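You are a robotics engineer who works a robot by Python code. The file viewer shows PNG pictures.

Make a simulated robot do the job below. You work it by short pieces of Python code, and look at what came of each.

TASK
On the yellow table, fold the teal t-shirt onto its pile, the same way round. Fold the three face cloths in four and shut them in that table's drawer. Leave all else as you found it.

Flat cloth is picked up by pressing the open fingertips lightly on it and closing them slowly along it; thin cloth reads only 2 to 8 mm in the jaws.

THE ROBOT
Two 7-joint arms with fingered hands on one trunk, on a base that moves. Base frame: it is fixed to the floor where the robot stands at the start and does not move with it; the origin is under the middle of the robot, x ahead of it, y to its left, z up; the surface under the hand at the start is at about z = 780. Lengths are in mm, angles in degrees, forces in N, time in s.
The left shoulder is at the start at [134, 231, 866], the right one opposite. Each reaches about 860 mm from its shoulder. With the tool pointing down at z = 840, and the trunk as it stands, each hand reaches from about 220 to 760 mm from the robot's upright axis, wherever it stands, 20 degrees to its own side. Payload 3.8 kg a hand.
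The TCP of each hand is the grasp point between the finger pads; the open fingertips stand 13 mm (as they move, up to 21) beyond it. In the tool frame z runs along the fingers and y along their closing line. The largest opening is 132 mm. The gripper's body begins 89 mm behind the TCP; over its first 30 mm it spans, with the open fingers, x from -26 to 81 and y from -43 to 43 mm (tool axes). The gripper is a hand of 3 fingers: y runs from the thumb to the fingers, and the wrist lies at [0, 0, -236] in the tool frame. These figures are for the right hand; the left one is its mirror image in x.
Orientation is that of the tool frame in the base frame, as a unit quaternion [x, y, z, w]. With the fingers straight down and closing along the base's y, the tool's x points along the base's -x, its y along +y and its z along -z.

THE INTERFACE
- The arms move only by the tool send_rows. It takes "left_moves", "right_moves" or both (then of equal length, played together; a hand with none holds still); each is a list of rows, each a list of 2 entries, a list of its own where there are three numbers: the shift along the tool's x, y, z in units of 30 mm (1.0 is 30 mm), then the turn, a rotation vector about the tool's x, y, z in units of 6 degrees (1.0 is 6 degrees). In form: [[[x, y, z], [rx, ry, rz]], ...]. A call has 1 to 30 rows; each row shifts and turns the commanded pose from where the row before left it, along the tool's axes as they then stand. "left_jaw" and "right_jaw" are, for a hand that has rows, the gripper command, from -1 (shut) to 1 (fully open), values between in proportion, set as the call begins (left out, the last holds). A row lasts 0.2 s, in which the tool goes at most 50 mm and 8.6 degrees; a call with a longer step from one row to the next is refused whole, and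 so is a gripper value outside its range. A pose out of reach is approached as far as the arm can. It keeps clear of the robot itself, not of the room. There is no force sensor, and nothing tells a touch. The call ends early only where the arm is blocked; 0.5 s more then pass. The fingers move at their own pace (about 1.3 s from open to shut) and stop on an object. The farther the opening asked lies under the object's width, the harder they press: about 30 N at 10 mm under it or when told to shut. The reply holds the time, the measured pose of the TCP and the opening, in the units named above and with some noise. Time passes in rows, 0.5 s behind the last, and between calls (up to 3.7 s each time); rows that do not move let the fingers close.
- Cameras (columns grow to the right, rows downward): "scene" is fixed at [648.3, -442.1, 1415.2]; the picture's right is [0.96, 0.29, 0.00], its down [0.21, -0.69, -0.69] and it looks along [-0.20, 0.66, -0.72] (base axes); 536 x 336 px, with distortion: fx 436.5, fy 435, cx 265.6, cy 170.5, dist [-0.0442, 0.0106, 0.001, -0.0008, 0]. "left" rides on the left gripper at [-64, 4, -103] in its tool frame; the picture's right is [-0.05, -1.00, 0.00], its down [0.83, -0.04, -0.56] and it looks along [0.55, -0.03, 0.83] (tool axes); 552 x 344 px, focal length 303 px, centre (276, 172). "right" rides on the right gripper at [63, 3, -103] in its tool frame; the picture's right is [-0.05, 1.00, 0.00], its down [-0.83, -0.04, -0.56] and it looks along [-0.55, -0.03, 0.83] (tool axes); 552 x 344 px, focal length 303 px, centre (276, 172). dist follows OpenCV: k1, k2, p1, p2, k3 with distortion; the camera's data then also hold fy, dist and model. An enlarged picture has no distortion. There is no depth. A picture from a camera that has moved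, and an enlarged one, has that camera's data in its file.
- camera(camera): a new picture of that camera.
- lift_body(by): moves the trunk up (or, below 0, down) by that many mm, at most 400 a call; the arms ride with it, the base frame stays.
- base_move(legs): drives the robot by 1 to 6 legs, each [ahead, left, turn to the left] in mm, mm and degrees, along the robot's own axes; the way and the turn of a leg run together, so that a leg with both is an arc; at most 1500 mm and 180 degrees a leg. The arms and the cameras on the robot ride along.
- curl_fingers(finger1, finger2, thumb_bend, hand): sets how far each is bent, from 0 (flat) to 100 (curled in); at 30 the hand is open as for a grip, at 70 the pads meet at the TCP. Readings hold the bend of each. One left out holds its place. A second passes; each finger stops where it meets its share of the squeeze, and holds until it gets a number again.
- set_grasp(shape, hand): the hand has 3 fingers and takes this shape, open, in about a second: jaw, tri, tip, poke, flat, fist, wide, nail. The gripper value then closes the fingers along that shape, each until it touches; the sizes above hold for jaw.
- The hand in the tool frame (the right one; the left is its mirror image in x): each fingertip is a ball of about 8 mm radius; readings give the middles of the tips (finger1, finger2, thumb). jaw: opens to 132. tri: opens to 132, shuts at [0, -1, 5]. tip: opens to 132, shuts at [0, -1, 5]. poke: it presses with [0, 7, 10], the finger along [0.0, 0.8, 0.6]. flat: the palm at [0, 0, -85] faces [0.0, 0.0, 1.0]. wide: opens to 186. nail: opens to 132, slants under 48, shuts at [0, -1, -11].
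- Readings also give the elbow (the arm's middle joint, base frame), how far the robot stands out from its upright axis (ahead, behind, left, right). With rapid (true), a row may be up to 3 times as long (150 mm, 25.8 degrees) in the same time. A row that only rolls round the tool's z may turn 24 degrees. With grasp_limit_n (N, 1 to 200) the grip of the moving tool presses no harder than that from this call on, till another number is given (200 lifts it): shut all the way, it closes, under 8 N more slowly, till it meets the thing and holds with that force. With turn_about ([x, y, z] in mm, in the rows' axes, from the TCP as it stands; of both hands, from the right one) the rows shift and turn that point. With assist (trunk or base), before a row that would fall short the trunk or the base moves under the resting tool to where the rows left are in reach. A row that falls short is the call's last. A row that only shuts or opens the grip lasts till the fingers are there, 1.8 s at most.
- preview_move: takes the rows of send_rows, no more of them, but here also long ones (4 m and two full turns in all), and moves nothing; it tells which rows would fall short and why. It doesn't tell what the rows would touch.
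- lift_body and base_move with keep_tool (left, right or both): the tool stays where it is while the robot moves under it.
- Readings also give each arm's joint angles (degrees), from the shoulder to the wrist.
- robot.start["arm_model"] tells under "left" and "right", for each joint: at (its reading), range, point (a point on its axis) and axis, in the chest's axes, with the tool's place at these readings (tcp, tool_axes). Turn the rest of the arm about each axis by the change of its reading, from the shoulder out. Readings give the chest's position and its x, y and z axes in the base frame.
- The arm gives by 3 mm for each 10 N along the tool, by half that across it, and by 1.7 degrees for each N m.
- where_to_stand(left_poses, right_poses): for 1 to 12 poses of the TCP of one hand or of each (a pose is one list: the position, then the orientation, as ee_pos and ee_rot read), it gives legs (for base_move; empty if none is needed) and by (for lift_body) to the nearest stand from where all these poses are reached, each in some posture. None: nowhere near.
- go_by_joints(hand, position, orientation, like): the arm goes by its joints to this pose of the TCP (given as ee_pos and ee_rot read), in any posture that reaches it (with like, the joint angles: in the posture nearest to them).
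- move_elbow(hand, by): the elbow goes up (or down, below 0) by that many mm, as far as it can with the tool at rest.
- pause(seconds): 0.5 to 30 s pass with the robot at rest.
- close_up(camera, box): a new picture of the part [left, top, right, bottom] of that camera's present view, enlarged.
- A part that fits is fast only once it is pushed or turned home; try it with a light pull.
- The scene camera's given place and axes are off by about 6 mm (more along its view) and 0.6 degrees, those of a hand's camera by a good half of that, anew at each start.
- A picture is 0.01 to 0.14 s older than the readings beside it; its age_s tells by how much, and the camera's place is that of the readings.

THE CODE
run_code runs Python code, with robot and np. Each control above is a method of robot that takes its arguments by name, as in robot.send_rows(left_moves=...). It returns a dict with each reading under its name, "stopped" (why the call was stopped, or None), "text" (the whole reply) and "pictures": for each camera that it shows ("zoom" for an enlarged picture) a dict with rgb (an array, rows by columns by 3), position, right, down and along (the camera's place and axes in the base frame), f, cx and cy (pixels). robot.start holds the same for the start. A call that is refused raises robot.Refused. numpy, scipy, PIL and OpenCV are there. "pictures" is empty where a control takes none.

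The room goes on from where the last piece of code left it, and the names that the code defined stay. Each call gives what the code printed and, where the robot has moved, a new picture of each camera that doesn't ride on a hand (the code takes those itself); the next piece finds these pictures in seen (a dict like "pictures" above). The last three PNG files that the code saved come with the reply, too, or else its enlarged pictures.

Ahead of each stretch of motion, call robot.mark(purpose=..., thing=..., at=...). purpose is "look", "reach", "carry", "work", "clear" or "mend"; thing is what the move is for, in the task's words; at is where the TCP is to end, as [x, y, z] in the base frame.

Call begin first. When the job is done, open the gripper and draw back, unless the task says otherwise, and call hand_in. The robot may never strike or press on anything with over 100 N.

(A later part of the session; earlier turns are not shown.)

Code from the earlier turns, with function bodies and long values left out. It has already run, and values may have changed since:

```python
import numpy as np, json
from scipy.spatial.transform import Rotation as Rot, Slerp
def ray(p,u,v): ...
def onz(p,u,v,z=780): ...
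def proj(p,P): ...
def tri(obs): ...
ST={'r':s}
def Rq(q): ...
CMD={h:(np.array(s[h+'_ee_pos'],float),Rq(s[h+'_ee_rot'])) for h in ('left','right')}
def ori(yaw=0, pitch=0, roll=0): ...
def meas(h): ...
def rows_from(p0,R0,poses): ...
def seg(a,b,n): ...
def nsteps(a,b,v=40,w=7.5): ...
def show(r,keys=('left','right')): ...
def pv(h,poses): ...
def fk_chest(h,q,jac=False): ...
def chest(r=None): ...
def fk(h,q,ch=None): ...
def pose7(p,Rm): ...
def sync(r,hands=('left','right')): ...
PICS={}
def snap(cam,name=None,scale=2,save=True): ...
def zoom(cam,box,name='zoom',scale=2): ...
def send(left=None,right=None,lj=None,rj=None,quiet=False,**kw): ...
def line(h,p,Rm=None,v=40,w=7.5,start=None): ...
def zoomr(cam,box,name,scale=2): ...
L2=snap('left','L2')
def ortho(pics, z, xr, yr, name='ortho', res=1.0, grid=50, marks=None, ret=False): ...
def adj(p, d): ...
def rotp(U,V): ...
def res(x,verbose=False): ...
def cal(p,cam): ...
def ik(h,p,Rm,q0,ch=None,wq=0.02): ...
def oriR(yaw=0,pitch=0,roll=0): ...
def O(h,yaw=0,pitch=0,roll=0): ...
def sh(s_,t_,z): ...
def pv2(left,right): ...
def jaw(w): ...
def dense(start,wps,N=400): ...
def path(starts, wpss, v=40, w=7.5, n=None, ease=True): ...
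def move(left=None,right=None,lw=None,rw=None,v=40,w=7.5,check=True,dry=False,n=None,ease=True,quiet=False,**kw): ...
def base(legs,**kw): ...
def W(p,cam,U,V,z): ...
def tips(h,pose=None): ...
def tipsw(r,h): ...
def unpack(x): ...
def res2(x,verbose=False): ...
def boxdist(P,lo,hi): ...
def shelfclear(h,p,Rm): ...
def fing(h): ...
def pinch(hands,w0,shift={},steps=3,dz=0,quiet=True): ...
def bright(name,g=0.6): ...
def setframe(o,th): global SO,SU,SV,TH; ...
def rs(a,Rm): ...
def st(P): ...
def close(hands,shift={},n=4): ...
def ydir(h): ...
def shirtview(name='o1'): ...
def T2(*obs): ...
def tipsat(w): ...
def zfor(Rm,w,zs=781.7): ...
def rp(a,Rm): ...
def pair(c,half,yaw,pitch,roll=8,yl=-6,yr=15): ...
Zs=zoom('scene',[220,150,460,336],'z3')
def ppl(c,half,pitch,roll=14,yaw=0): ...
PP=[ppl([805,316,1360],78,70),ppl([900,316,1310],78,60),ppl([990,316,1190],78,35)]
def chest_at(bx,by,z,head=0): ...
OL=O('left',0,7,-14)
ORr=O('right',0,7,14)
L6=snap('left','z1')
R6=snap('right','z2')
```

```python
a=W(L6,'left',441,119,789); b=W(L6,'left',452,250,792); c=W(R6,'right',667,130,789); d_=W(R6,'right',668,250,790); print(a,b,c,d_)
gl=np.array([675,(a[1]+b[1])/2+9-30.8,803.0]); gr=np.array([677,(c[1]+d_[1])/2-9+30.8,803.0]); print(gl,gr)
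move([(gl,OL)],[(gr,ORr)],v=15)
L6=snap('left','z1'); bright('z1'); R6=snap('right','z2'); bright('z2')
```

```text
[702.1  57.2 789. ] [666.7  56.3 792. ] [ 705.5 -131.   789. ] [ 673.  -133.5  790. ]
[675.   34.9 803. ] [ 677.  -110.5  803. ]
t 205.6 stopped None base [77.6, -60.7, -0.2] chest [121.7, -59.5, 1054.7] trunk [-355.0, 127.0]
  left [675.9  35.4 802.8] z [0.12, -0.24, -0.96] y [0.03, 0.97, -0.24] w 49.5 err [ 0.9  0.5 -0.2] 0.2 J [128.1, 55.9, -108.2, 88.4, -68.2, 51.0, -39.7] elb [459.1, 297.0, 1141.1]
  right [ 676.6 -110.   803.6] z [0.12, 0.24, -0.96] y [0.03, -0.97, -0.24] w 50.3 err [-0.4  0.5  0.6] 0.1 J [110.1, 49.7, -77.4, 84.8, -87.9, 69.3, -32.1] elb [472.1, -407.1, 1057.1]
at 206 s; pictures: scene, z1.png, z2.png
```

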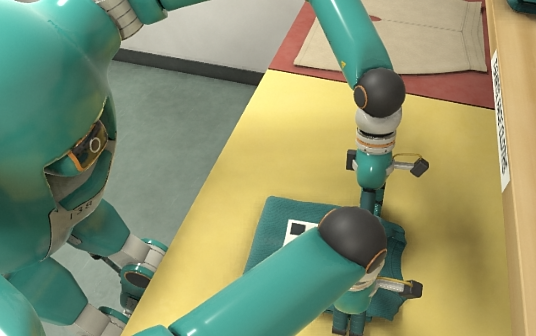

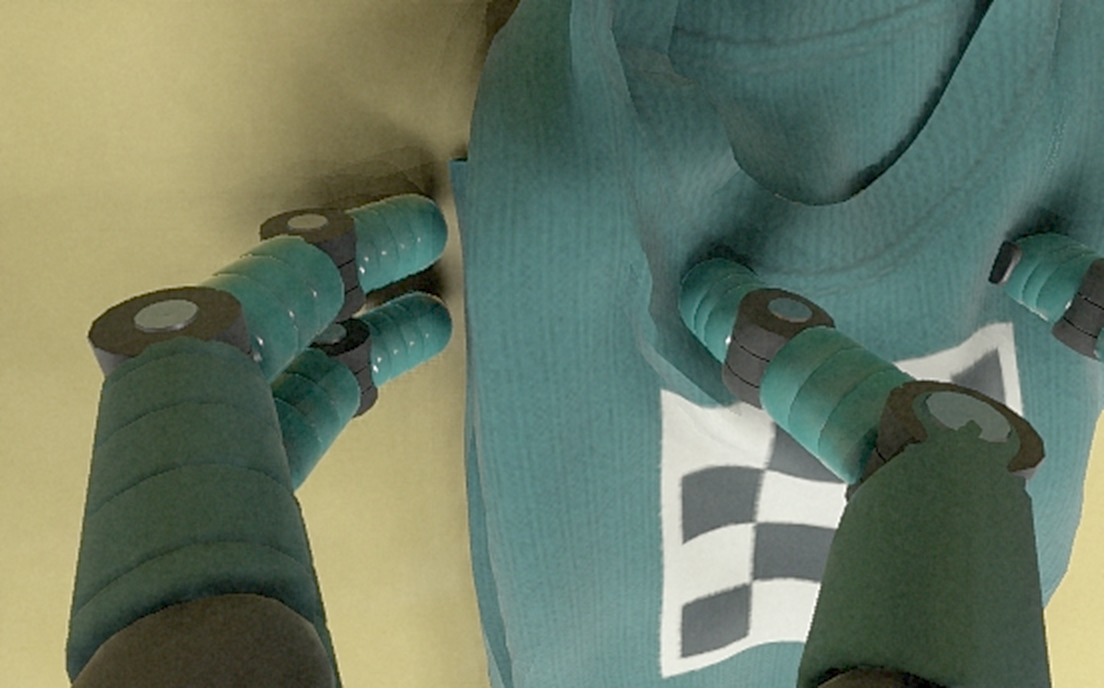

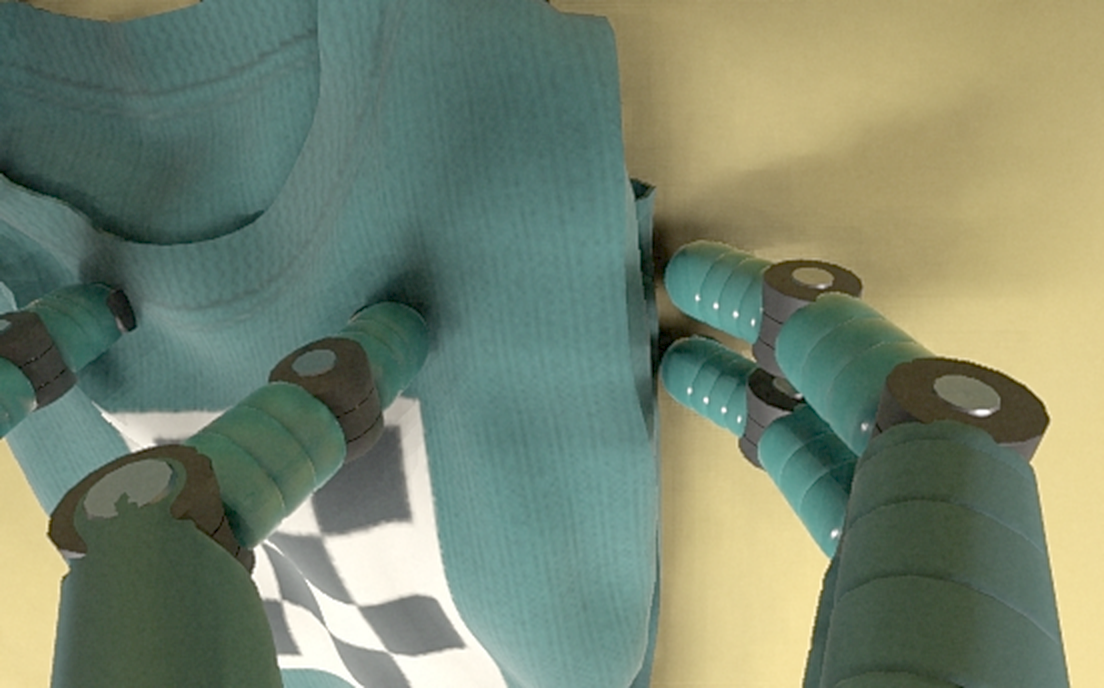

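```python
robot.mark(purpose='carry',thing='the folded t-shirt',at=[975,310,1195])
pl,Rl=CMD['left']; pr,Rr=CMD['right']
fs=[.3,.65,.9,1,1,1]
send([(pl+np.array([0,-7,-6.2])*f,Rl) for f in fs],[(pr+np.array([0,7,-5.0])*f,Rr) for f in fs],lj=-1,rj=-1); print(fing('left'),fing('right'))
L6=snap('left','z1'); bright('z1'); R6=snap('right','z2'); bright('z2')
```

```text
t 207.3 stopped None base [77.6, -60.7, -0.2] chest [121.4, -59.5, 1054.6] trunk [-355.0, 127.0]
  left [676.1  27.5 797.7] z [0.12, -0.24, -0.96] y [0.03, 0.97, -0.24] w 7.8 err [ 1.1 -0.4  0.9] 0.2 J [127.7, 54.6, -108.2, 87.8, -68.5, 50.5, -39.0] elb [462.9, 291.1, 1138.1]
  right [ 675.9 -102.8  798.9] z [0.12, 0.24, -0.96] y [0.03, -0.97, -0.24] w 13.3 err [-1.1  0.7  0.9] 0.1 J [109.9, 48.6, -77.6, 84.3, -88.5, 68.8, -31.4] elb [473.9, -402.1, 1055.0]
([[-11.4, 12.4, 5.2], [11.7, 11.3, 4.8], [-0.5, -14.4, 5.1]], [68.0, 67.0, 67.0]) ([[12.0, 12.3, 5.6], [-11.1, 18.4, 4.8], [0.1, -17.3, 5.2]], [67.0, 64.0, 66.0])
at 209 s; pictures: scene, z1.png, z2.png
```

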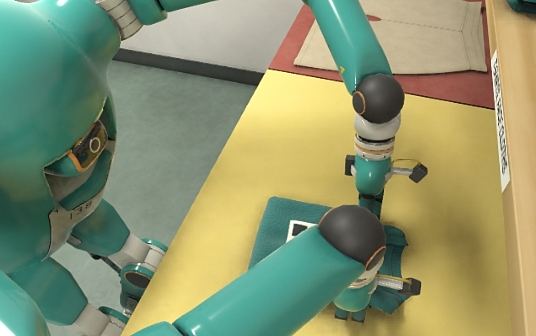

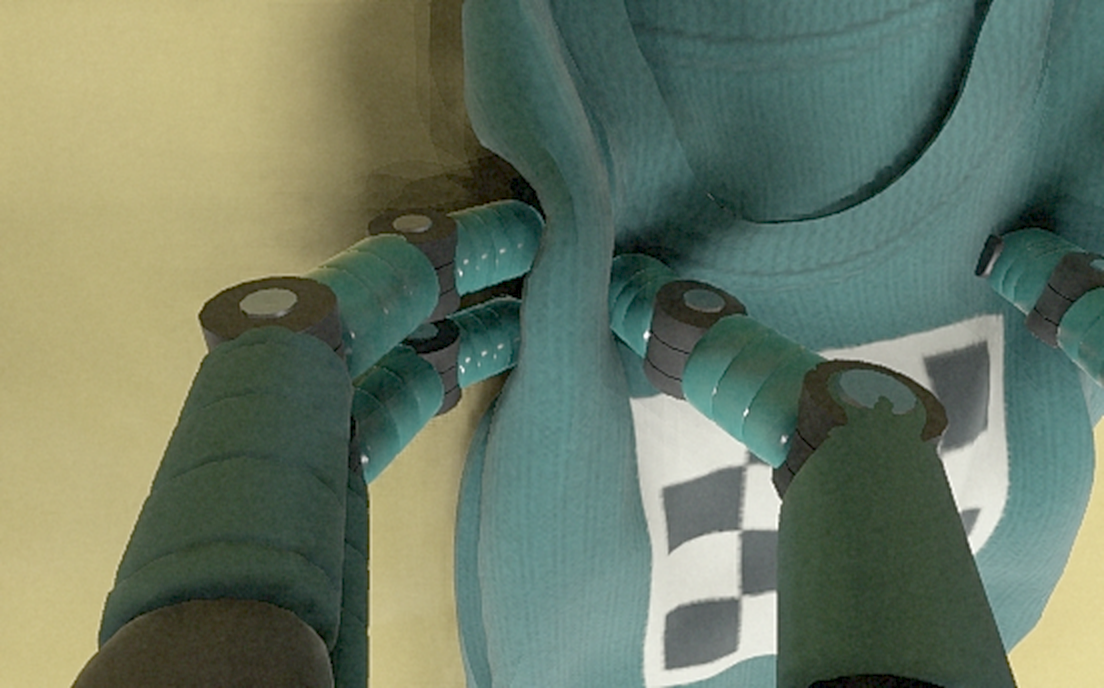

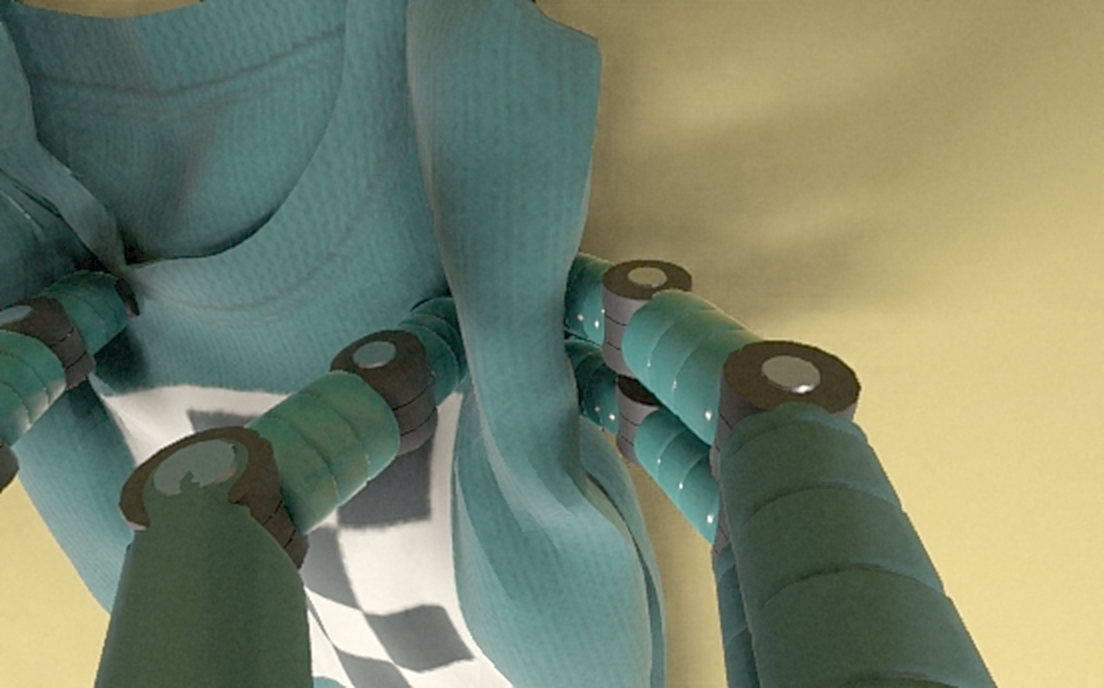

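```python
import inspect
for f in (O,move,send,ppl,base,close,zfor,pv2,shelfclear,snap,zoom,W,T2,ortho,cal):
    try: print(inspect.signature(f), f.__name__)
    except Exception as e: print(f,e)
show(ST['r'])
snap('scene','s'); snap('left','l'); snap('right','r')
```

```text
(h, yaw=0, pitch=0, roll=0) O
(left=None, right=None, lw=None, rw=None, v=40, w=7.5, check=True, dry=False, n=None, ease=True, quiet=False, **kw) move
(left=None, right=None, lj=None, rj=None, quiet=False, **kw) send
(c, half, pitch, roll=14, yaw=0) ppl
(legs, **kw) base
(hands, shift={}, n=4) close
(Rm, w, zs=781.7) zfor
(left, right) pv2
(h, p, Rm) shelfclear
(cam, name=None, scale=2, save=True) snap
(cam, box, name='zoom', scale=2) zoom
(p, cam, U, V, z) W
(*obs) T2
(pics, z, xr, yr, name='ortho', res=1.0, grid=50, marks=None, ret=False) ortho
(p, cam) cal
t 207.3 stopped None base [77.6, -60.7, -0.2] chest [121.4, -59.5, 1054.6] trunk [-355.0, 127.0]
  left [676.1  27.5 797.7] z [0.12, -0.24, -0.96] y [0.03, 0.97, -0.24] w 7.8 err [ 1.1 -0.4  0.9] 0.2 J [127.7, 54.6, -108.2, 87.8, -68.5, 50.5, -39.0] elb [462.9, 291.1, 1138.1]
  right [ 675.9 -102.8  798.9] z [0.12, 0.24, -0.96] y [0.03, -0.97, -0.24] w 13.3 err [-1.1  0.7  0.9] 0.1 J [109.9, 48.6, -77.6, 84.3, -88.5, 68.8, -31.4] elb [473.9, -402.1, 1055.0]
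at 209 s; pictures: s.png, l.png, r.png
```

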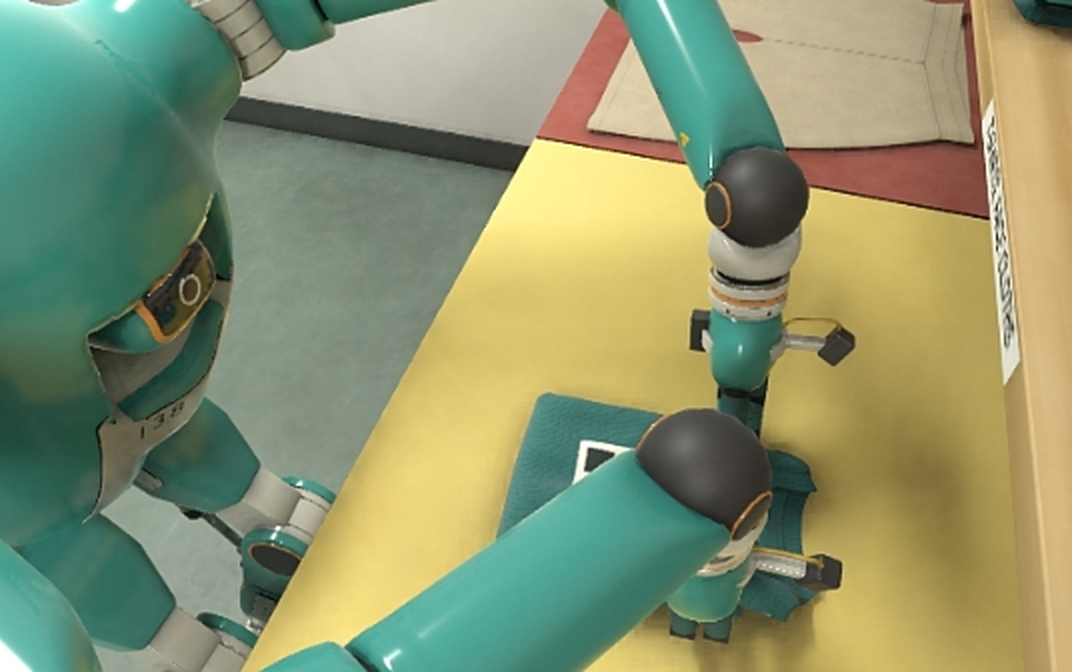

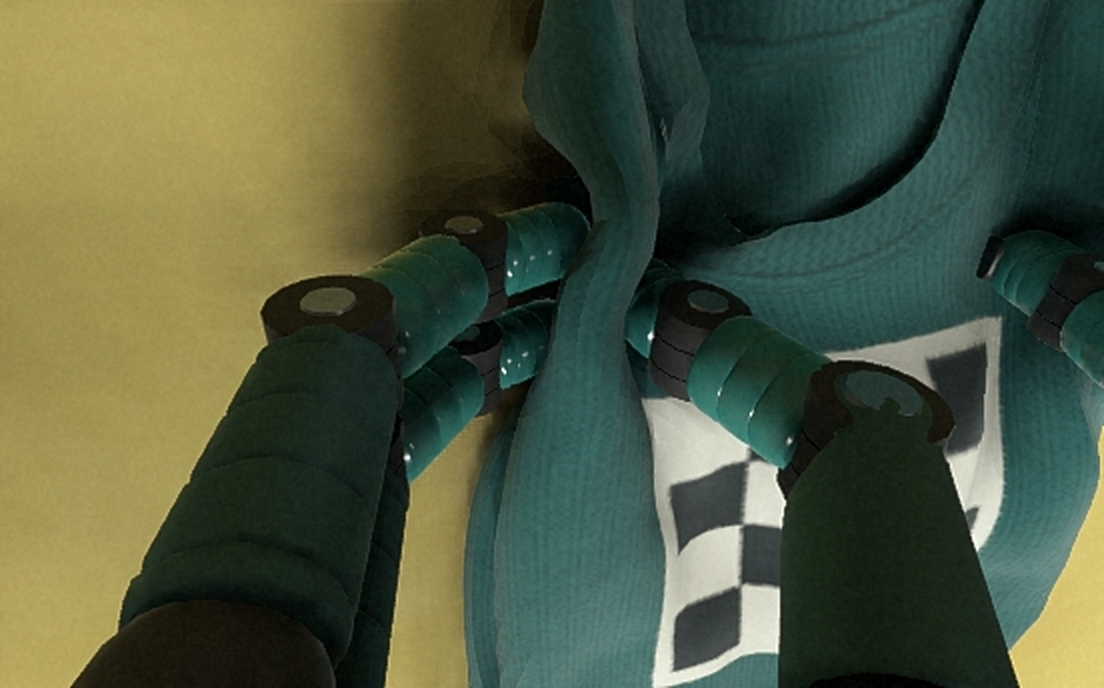

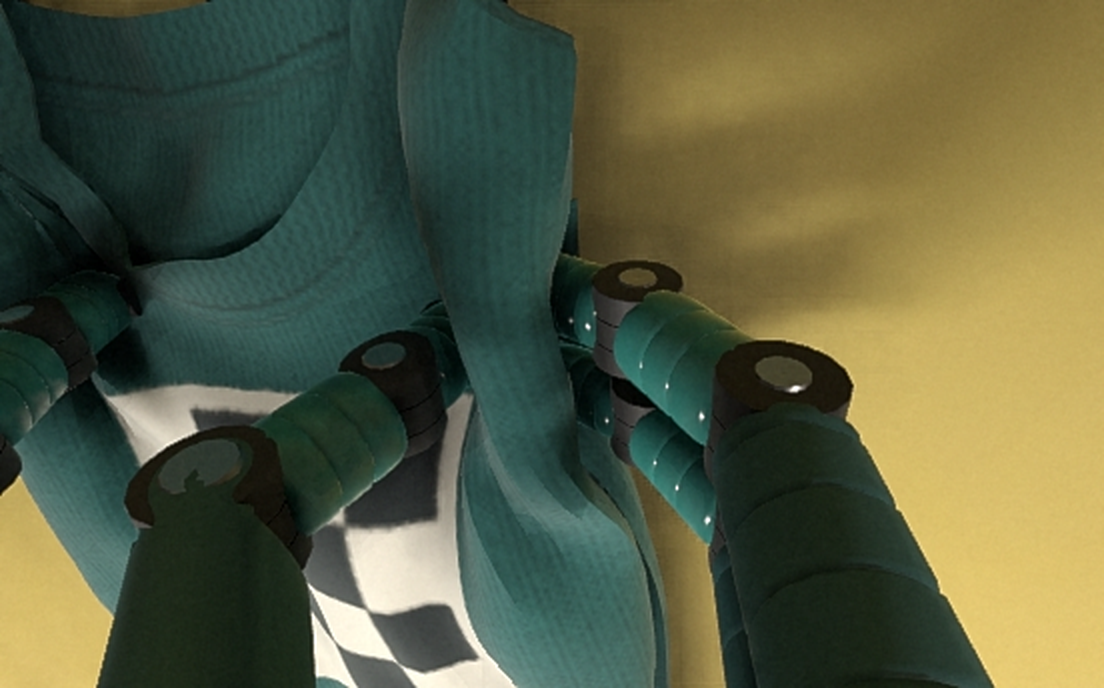

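```python
print(CMD['left'][0],CMD['right'][0])
a,b=ppl([676,-37.5,800],65,7); print(a[0],b[0]); print(np.round(a[1].as_matrix() if hasattr(a[1],'as_matrix') else a[1],2))
robot.mark(purpose='carry',thing='the folded t-shirt',at=[973,310,1190])
pl,pr=CMD['left'][0].copy(),CMD['right'][0].copy()
r=send(left=[(pl+[0,0,2],Rl),(pl+[0,0,4],Rl),(pl+[0,0,8],Rl)],right=[(pr+[0,0,2],Rr),(pr+[0,0,4],Rr),(pr+[0,0,8],Rr)],lj=-1,rj=-1)
a,b=ppl([668,-37.5,865],65,22)
r=move(left=[a],right=[b],v=25)
print(fing('left'),fing('right'))
snap('scene','s'); snap('left','l'); snap('right','r')
```

```text
[675.   27.9 796.8] [ 677.  -103.5  798. ]
[676.   27.5 800. ] [ 676.  -102.5  800. ]
[[-1.   0.   0.1]
 [ 0.   1.  -0.2]
 [-0.1 -0.2 -1. ]]
t 210.1 stopped None base [77.6, -60.7, -0.2] chest [121.7, -59.5, 1054.6] trunk [-355.0, 127.0]
  left [675.5  28.3 804.6] z [0.12, -0.24, -0.96] y [0.03, 0.97, -0.24] w 1.2 err [ 0.5  0.4 -0.2] 0.2 J [128.3, 55.1, -107.9, 88.2, -68.3, 51.2, -38.9] elb [460.9, 293.2, 1141.2]
  right [ 675.8 -102.8  806.2] z [0.12, 0.24, -0.96] y [0.03, -0.97, -0.24] w 5.1 err [-1.2  0.7  0.2] 0.1 J [110.5, 48.8, -77.3, 84.5, -88.0, 69.6, -31.3] elb [472.8, -401.9, 1057.9]
t 211.4 stopped None base [77.6, -60.7, -0.2] chest [121.8, -59.4, 1054.4] trunk [-355.0, 127.0]
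  left [668.5  28.  864.2] z [0.36, -0.25, -0.9] y [0.09, 0.97, -0.23] w 1.2 err [ 0.5  0.5 -0.8] 0.4 J [140.2, 61.5, -114.6, 105.3, -86.8, 42.6, -19.8] elb [431.1, 314.0, 1196.2]
  right [ 667.2 -101.8  864.7] z [0.36, 0.24, -0.9] y [0.09, -0.97, -0.23] w 5.1 err [-0.8  0.7 -0.3] 0.2 J [116.1, 56.2, -79.0, 102.3, -101.0, 65.8, -17.0] elb [459.0, -430.9, 1096.9]
([[-11.7, 2.8, 5.6], [11.9, 2.1, 4.5], [-0.1, -15.9, 4.4]], [72.0, 72.0, 66.0]) ([[11.6, -0.4, 5.3], [-12.2, 4.4, 5.3], [0.7, -19.6, 4.4]], [73.0, 72.0, 64.0])
at 212 s; pictures: scene, s.png, l.png, r.png
```

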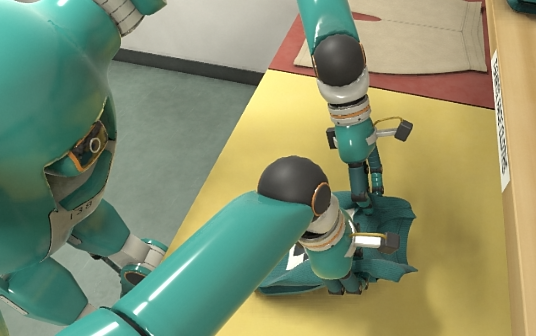

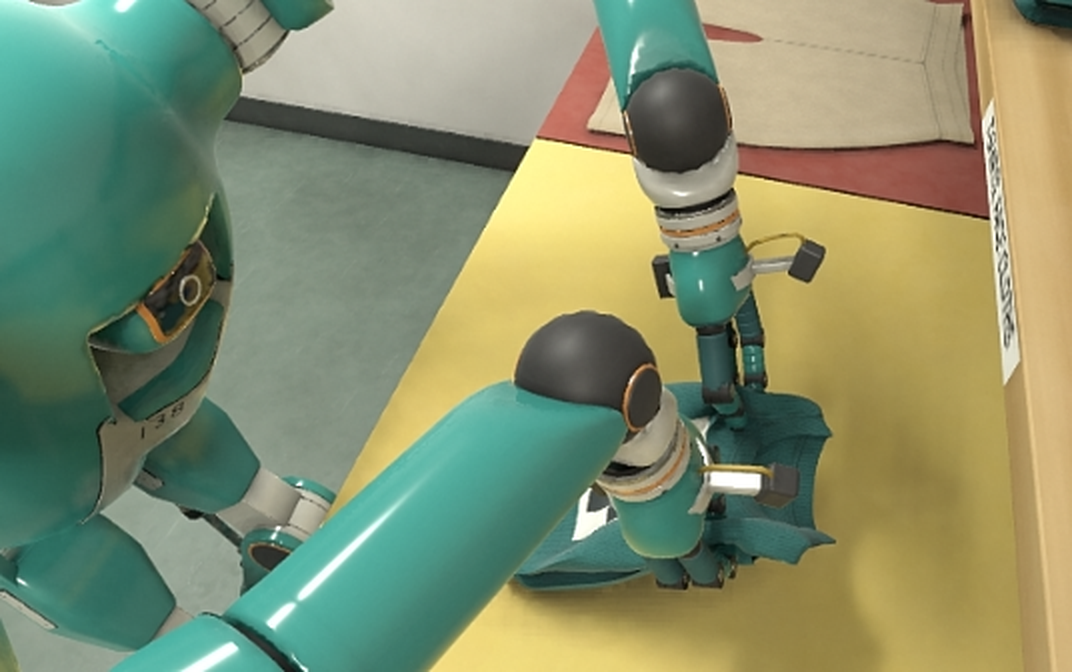

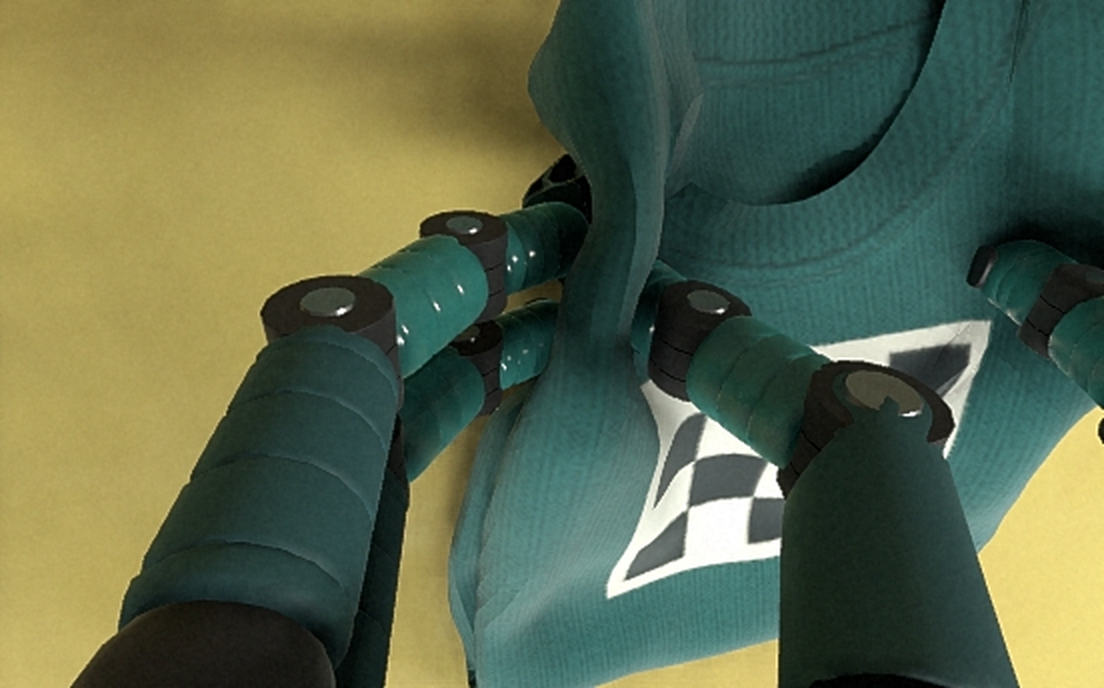

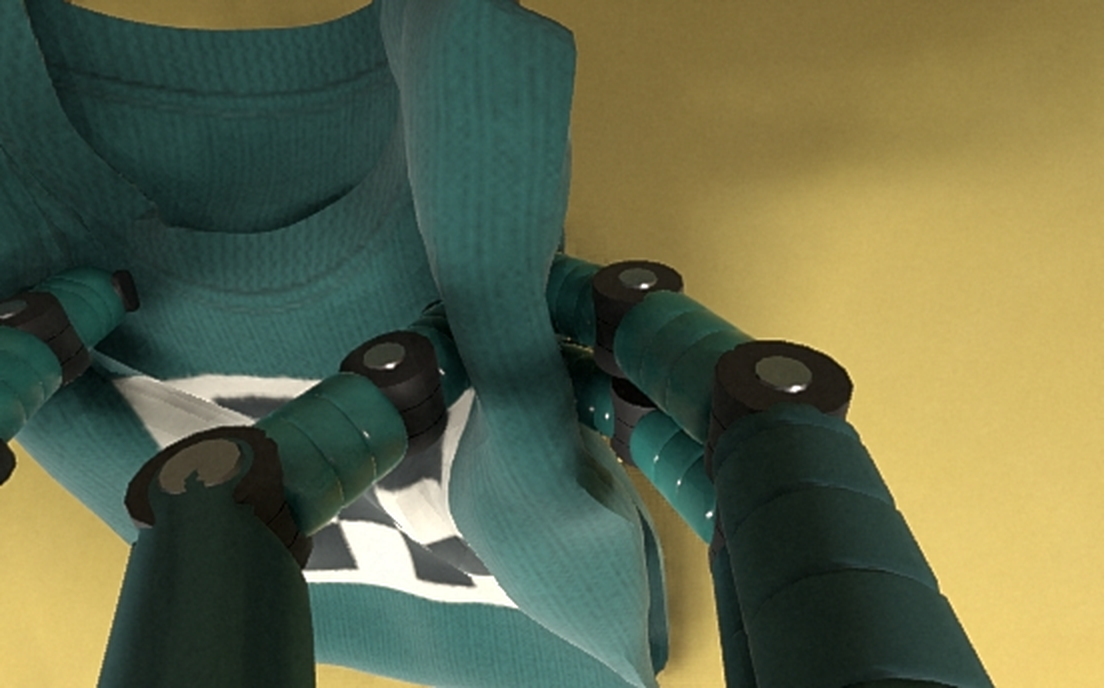

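```python
print({k:v for k,v in ST['r'].items() if k not in('text','pictures')})
a1,b1=ppl([645,-37.5,940],65,36); a2,b2=ppl([625,-37.5,1060],65,52); a3,b3=ppl([630,-37.5,1265],65,68)
r=move(left=[a1,a2,a3],right=[b1,b2,b3],v=32,dry=True)
```

```text
{'stopped': None, 't': 211.4, 'left_ee_pos': [668.5, 28.0, 864.2], 'left_ee_rot': [0.021, 0.974, -0.122, 0.189], 'left_width': 1.2, 'left_shape': 'jaw', 'left_bend': [72.0, 72.0, 66.0], 'left_fingertips': [[-11.7, 2.8, 5.6], [11.9, 2.1, 4.5], [-0.1, -15.9, 4.4]], 'left_joint angles': [140.2, 61.5, -114.6, 105.3, -86.8, 42.6, -19.8], 'left_elbow': [431.1, 314.0, 1196.2], 'right_ee_pos': [667.2, -101.8, 864.7], 'right_ee_rot': [0.975, 0.022, 0.188, -0.12], 'right_width': 5.1, 'right_shape': 'jaw', 'right_bend': [73.0, 72.0, 64.0], 'right_fingertips': [[11.6, -0.4, 5.3], [-12.2, 4.4, 5.3], [0.7, -19.6, 4.4]], 'right_joint angles': [116.1, 56.2, -79.0, 102.3, -101.0, 65.8, -17.0], 'right_elbow': [459.0, -430.9, 1096.9], "left joints allow a turn about the tool's z of": [150.0, -200.0], "right joints allow a turn about the tool's z of": [190.0, -150.0], 'trunk travel left (down, up)': [-355.0, 127.0], 'robot x, y, heading': [77.6, -60.7, -0.2], 'stands out': [630.0, 280.0, 450.0, 440.0], 'chest position': [121.8, -59.4, 1054.4], 'chest axes': [[0.8779, -0.0034, -0.4789], [0.0038, 1.0, -0.0001], [0.4789, -0.0017, 0.8779]]}
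PREVIEW 14 rows: every row is in reach
at 212 s; pictures: scene
```

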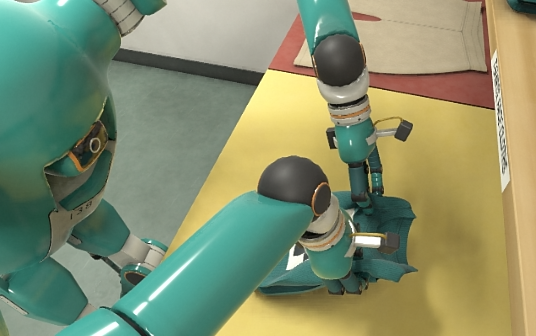

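```python
r=move(left=[a1,a2],right=[b1,b2],v=28)
snap('scene','s'); snap('left','l'); snap('right','r')
```

```text
t 213.9 stopped None base [77.7, -60.7, -0.2] chest [122.5, -59.6, 1053.5] trunk [-355.0, 127.0]
  left [ 625.1   28.1 1059.3] z [0.76, -0.24, -0.6] y [0.19, 0.97, -0.15] w 1.2 err [ 0.1  0.6 -0.7] 0.2 J [151.5, 76.1, -97.2, 129.6, -112.8, 62.1, 0.7] elb [363.9, 371.0, 1233.1]
  right [ 623.7 -102.9 1060.3] z [0.76, 0.25, -0.6] y [0.19, -0.97, -0.15] w 5.1 err [-1.3 -0.4  0.3] 0.3 J [131.6, 65.6, -71.2, 126.2, -116.4, 78.0, -0.7] elb [422.2, -457.8, 1178.0]
at 214 s; pictures: scene, s.png, l.png, r.png
```

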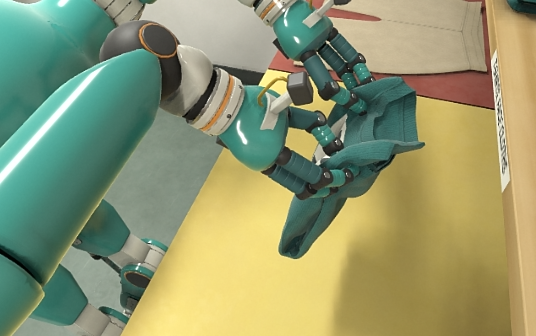

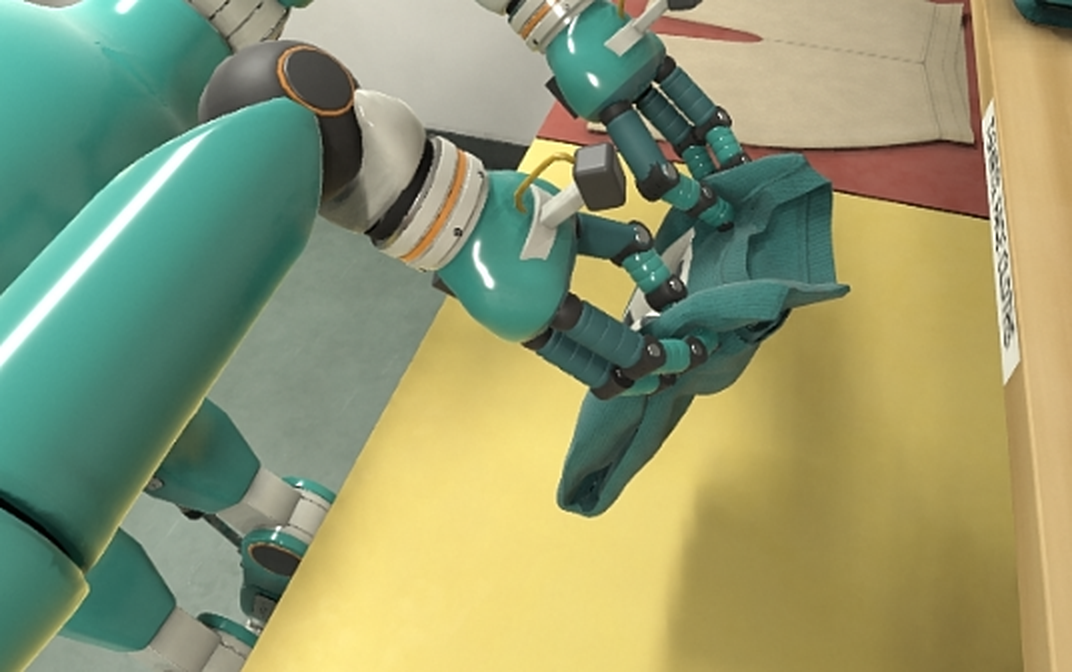

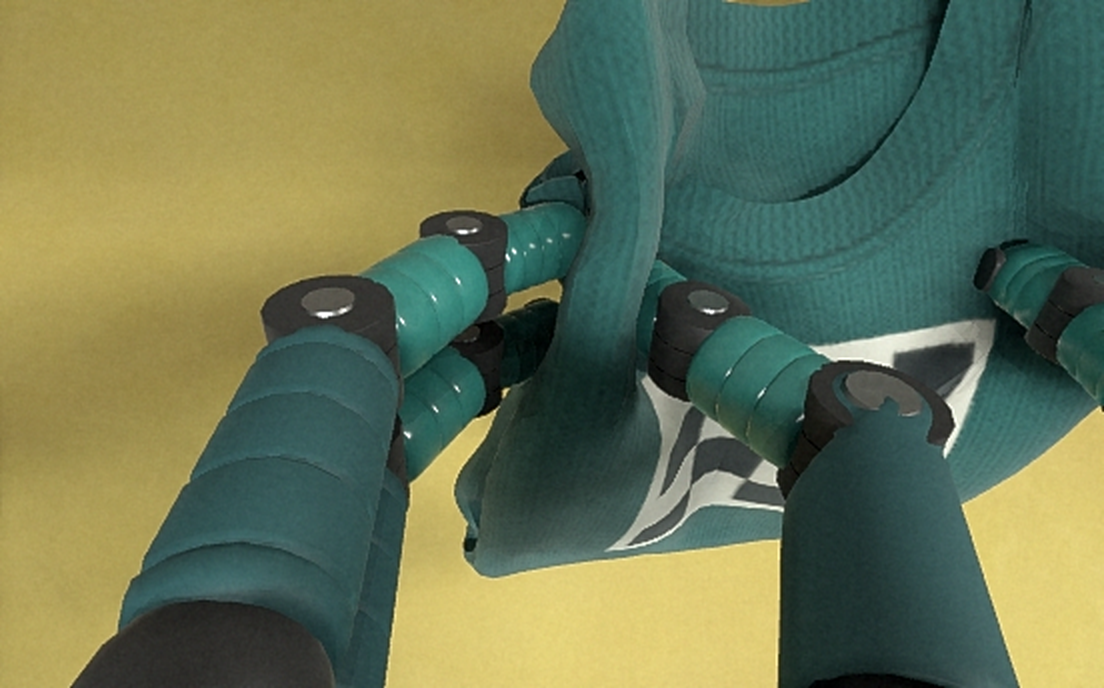

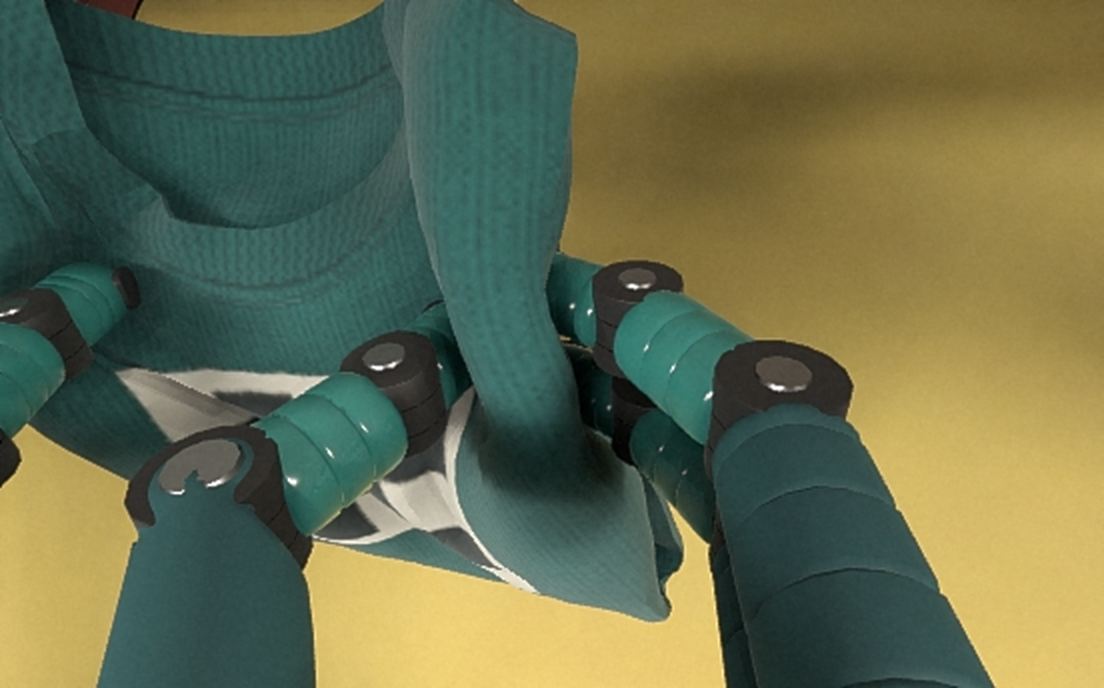

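```python
S,Lc,Rc=PICS['s'],PICS['l'],PICS['r']
print(T2((S,'scene',592,516),(Rc,'right',660,620)))
print(T2((S,'scene',850,290),(Rc,'right',575,38)))
print(T2((S,'scene',803,155),(Lc,'left',530,75)))
for pitch in (20,30,40,50):
    a,b=ppl([973,310,1190],65,pitch); a0,b0=ppl([870,310,1330],65,55)
    try:
        w=robot.where_to_stand(left_poses=[pose7(*a),pose7(*a0)],right_poses=[pose7(*b),pose7(*b0)]); print(pitch,w['text'][:300])
    except Exception as e: print(pitch,e)
```

```text
(array([ 572.6, -130.4,  908.7]), [13.997883853304211, 13.997883853304138])
(array([ 692.4,  -94.3, 1095. ]), [19.796029760713807, 19.796029760713967])
(array([ 662.9,   40. , 1096.3]), [8.895157364844653, 8.895157364844861])
20 legs: None
by: None
30 legs: None
by: None
40 legs: [[225.0, 150.0, 0.0], [0.0, 0.0, 15.0]]
by: 100.0
50 legs: [[225.0, 150.0, 0.0], [0.0, 0.0, 15.0]]
by: 100.0
at 214 s; pictures: scene
```

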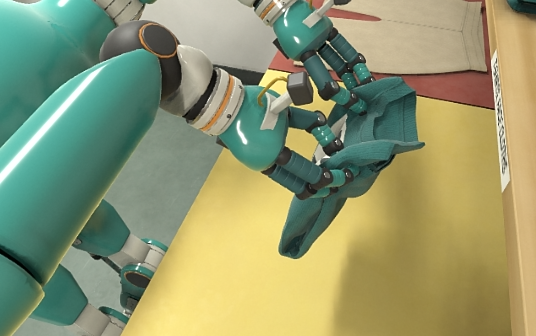

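```python
r=robot.lift_body(by=125); sync(r); show(r)
a,b=ppl([625,-37.5,1375],65,62)
move(left=[a],right=[b],v=32,dry=True)
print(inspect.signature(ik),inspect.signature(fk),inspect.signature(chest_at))
print(r['stands out'],r['chest axes'])
```

```text
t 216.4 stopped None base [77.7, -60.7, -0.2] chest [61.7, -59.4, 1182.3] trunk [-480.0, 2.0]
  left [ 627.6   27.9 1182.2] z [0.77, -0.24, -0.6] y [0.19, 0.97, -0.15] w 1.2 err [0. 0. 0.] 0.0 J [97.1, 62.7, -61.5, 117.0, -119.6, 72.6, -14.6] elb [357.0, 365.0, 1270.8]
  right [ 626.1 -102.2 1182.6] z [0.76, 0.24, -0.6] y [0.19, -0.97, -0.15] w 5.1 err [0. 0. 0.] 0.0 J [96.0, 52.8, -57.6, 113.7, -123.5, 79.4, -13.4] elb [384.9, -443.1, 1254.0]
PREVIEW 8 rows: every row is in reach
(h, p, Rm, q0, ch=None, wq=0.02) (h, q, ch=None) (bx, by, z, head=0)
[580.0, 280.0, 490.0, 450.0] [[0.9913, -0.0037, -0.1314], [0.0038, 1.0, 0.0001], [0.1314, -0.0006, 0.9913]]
at 217 s; pictures: scene
```

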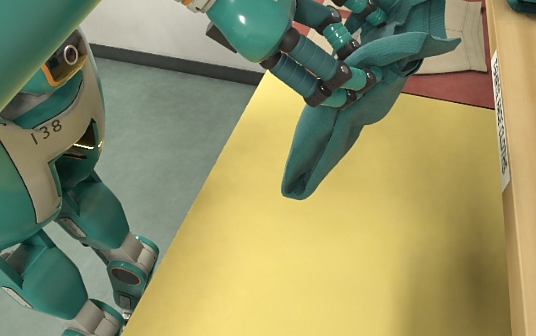

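```python
for bx in (200,240,270):
  for pitch in (35,42,50):
    sh_=np.array([77.7-bx,-60.7-310,0])
    wp=[([800,310,1375],62),([880,310,1320],55),([950,310,1235],pitch+5),([973,310,1190],pitch)]
    L=[ppl(np.array(c)+sh_,65,p)[0] for c,p in wp]; Rr_=[ppl(np.array(c)+sh_,65,p)[1] for c,p in wp]
    print(bx,pitch,end=' ')
    try: move(left=L,right=Rr_,v=45,dry=True)
    except Exception as e: print(str(e)[:200])
```

```text
200 35 PREVIEW 12 rows: left hand would fall short: row 11, 12 (row 11: the arm is stretched; short by 22.0 mm and 3.0 degrees; no clear posture reaches the last pose from here; it does with the base 100.0 mm ahead and 0.0 to the left; it does with the tool turned by [-4.0, -29.0, 6.0] degrees about the base axes; with assist the robot looks for a place from which the rows are in reach)
right hand would fall short: row 11, 12 (row 11: the arm is stretched; short by 24.0 mm and 3.0 degrees; no clear posture reaches the last pose from here; it does with the base 100.0 mm ahead and 0.0 to the left; it does with the tool turned by [4.0, -29.0, -6.0] degrees about the base axes; with assist the robot looks for a place from which the rows are in reach)
200 42 PREVIEW 12 rows: every row is in reach
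200 50 PREVIEW 12 rows: every row is in reach
240 35 PREVIEW 12 rows: every row is in reach
240 42 PREVIEW 12 rows: every row is in reach
240 50 PREVIEW 12 rows: every row is in reach
270 35 PREVIEW 12 rows: every row is in reach
270 42 PREVIEW 12 rows: every row is in reach
270 50 PREVIEW 12 rows: every row is in reach
at 218 s; pictures: scene
```

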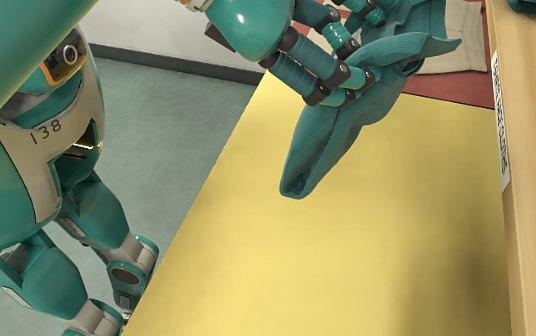

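```python
S=snap('scene','s')
print(list(PICS.keys()))
for U,V,z in ((300,500,100),(270,590,60),(225,640,100),(210,280,800),(210,280,850),(205,190,950),(150,440,700)):
    print(U,V,z,np.round(W(PICS['s'],'scene',U,V,z)))
zoom('scene',[0,100,240,336],'z')
```

```text
['R1', 'L1', 'S1', 'R2', 'Z2a', 'Z2b', 'Z2c', 'L2', 'R2b', 'Za', 'Zb', 'Zc', 'La', 'Ra', 'Lb', 'Rb', 'z1', 'z2', 'z3', 'Sx', 'tmp', 'L5', 's', 'l', 'r']
300 500 100 [ -6. 249. 100.]
270 590 60 [ 9. 93. 60.]
225 640 100 [  1. -22. 100.]
210 280 800 [120.  97. 800.]
210 280 850 [163.  53. 850.]
205 190 950 [179.  68. 950.]
150 440 700 [107. -48. 700.]
at 218 s; pictures: s.png, z.png
```

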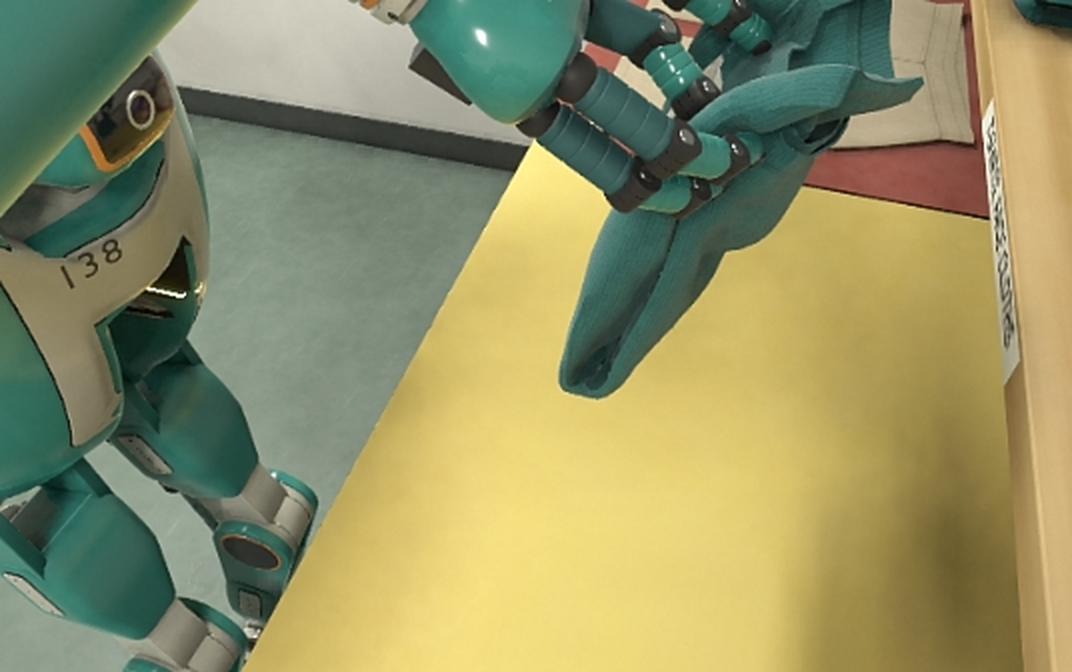

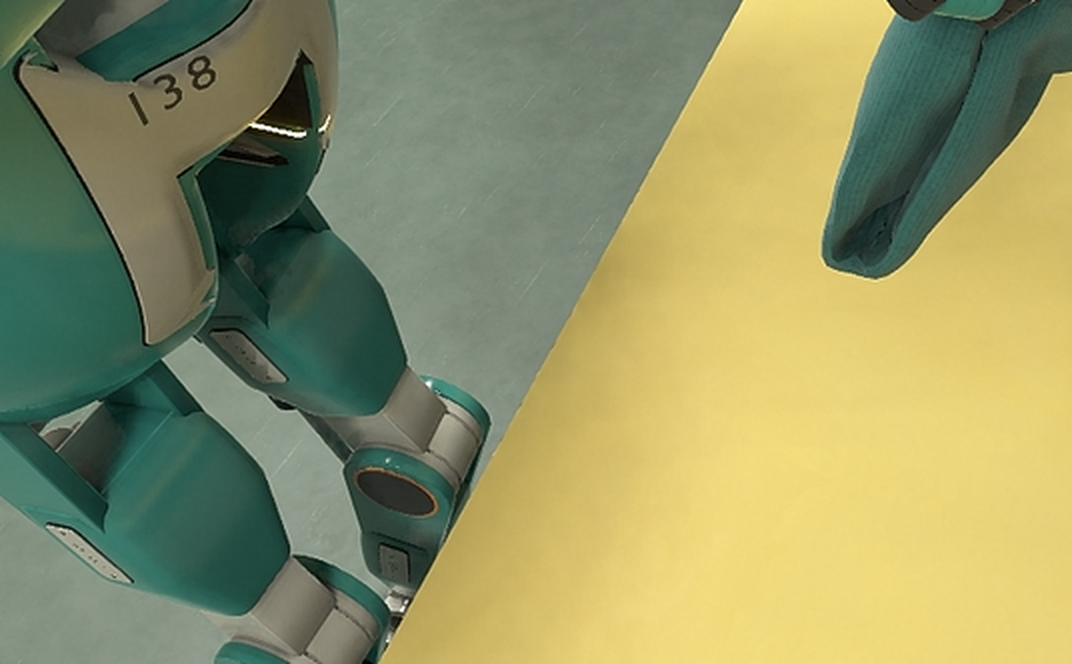

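```python
for x in (950,1000,1050,1100,1150):
    w=robot.where_to_stand(left_poses=[pose7(np.array([x,310+450,1400]),O('left',0,85,0))],right_poses=[pose7(np.array([x,310-450,1400]),O('right',0,85,0))]); print(x,w['text'].replace('\n',' '))
from scipy.spatial.transform import Rotation as Rot
def tob(p,Rm,bx,by,hd):
    # pose in world -> equivalent pose for present base
    cb=ST['r']['robot x, y, heading']
    Rz=Rot.from_euler('z',cb[2]-hd,degrees=True)
    p2=Rz.apply(np.array(p)-[bx,by,0])+[cb[0],cb[1],0]
    return p2,(Rz*Rm if isinstance(Rm,Rot) else Rz.as_matrix()@Rm)
for bx,by,hd in ((240,230,0),(240,230,6),(250,200,8),(230,260,3)):
  for pitch in (35,42):
    wp=[([800,310,1375],62),([880,310,1320],55),([950,310,1235],pitch+5),([973,310,1190],pitch)]
    L=[tob(*ppl(np.array(c),65,p)[0],bx,by,hd) for c,p in wp]; Rr_=[tob(*ppl(np.array(c),65,p)[1],bx,by,hd) for c,p in wp]
    print(bx,by,hd,pitch,end=' ')
    try: move(left=L,right=Rr_,v=45,dry=True)
    except Exception as e: print(str(e)[:200])
```

```text
950 legs: [[150.0, 225.0, 0.0], [0.0, 0.0, -15.0]] by: 0.0
1000 legs: None by: None
1050 legs: None by: None
1100 legs: None by: None
1150 legs: None by: None
240 230 0 35 PREVIEW 12 rows: right hand would fall short: row 12 (row 12: the arm is stretched; short by 15.0 mm and 1.0 degrees; the last pose is in reach with the trunk moved by -50.0 mm; with assist the robot looks for a place from which the rows are in reach)
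240 230 0 42 PREVIEW 12 rows: every row is in reach
240 230 6 35 PREVIEW 12 rows: left hand would fall short: row 12 (row 12: the arm is stretched; short by 4.0 mm and 0.0 degrees; the last pose is in reach with the trunk moved by -50.0 mm; with assist the robot looks for a place from which the rows are in reach)
240 230 6 42 PREVIEW 12 rows: every row is in reach
250 200 8 35 PREVIEW 12 rows: every row is in reach
250 200 8 42 PREVIEW 12 rows: every row is in reach
230 260 3 35 PREVIEW 12 rows: left hand would fall short: row 12 (row 12: the arm is stretched; short by 4.0 mm and 0.0 degrees; the last pose is in reach with the trunk moved by -50.0 mm; with assist the robot looks for a place from which the rows are in reach)
230 260 3 42 PREVIEW 12 rows: every row is in reach
at 218 s; pictures: scene
```

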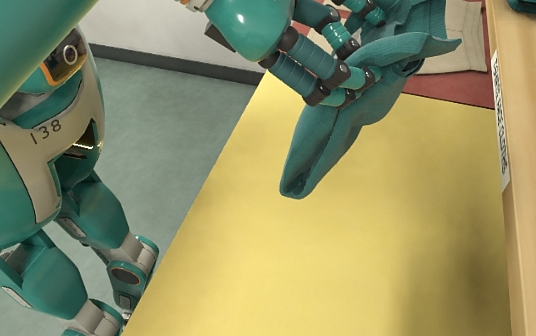

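```python
a,b=ppl([615,-20,1370],65,58)
r=move(left=[a],right=[b],v=32)
r=base([[157,276,3]])
snap('left','l'); snap('right','r'); snap('scene','s')
```

```text
t 220.1 stopped None base [77.6, -60.7, -0.2] chest [60.4, -59.4, 1181.9] trunk [-480.0, 2.0]
  left [ 612.8   45.8 1372. ] z [0.82, -0.25, -0.51] y [0.21, 0.97, -0.13] w 1.2 err [-2.2  0.8  2. ] 0.3 J [113.0, 63.8, -52.4, 102.9, -105.3, 81.4, -29.2] elb [336.0, 350.2, 1344.9]
  right [ 612.5  -85.5 1372.2] z [0.82, 0.25, -0.51] y [0.21, -0.97, -0.13] w 5.1 err [-2.5 -0.5  2.2] 0.4 J [114.8, 49.5, -50.7, 97.6, -112.9, 87.2, -24.5] elb [372.0, -400.0, 1346.1]
t 227.2 stopped stopped in leg 1: the robot was blocked (the scanner: something stands in the base's way); the commanded pose is now the measured one base [216.5, 193.1, 2.6] chest [198.6, 192.4, 1182.3] trunk [-480.0, 2.0]
  left [ 744.9  323.7 1372.4] z [0.84, -0.21, -0.51] y [0.16, 0.98, -0.13] w 1.2 err [0. 0. 0.] 0.0 J [113.0, 63.9, -52.4, 103.0, -105.4, 81.3, -29.1] elb [454.1, 615.0, 1345.0]
  right [ 751.4  192.  1372.4] z [0.81, 0.28, -0.51] y [0.25, -0.96, -0.13] w 5.1 err [0. 0. 0.] 0.0 J [114.8, 49.5, -50.7, 97.7, -113.0, 87.2, -24.4] elb [526.0, -134.0, 1346.0]
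stands out [560.0, 280.0, 480.0, 410.0]
at 227 s; pictures: scene, l.png, r.png, s.png
```

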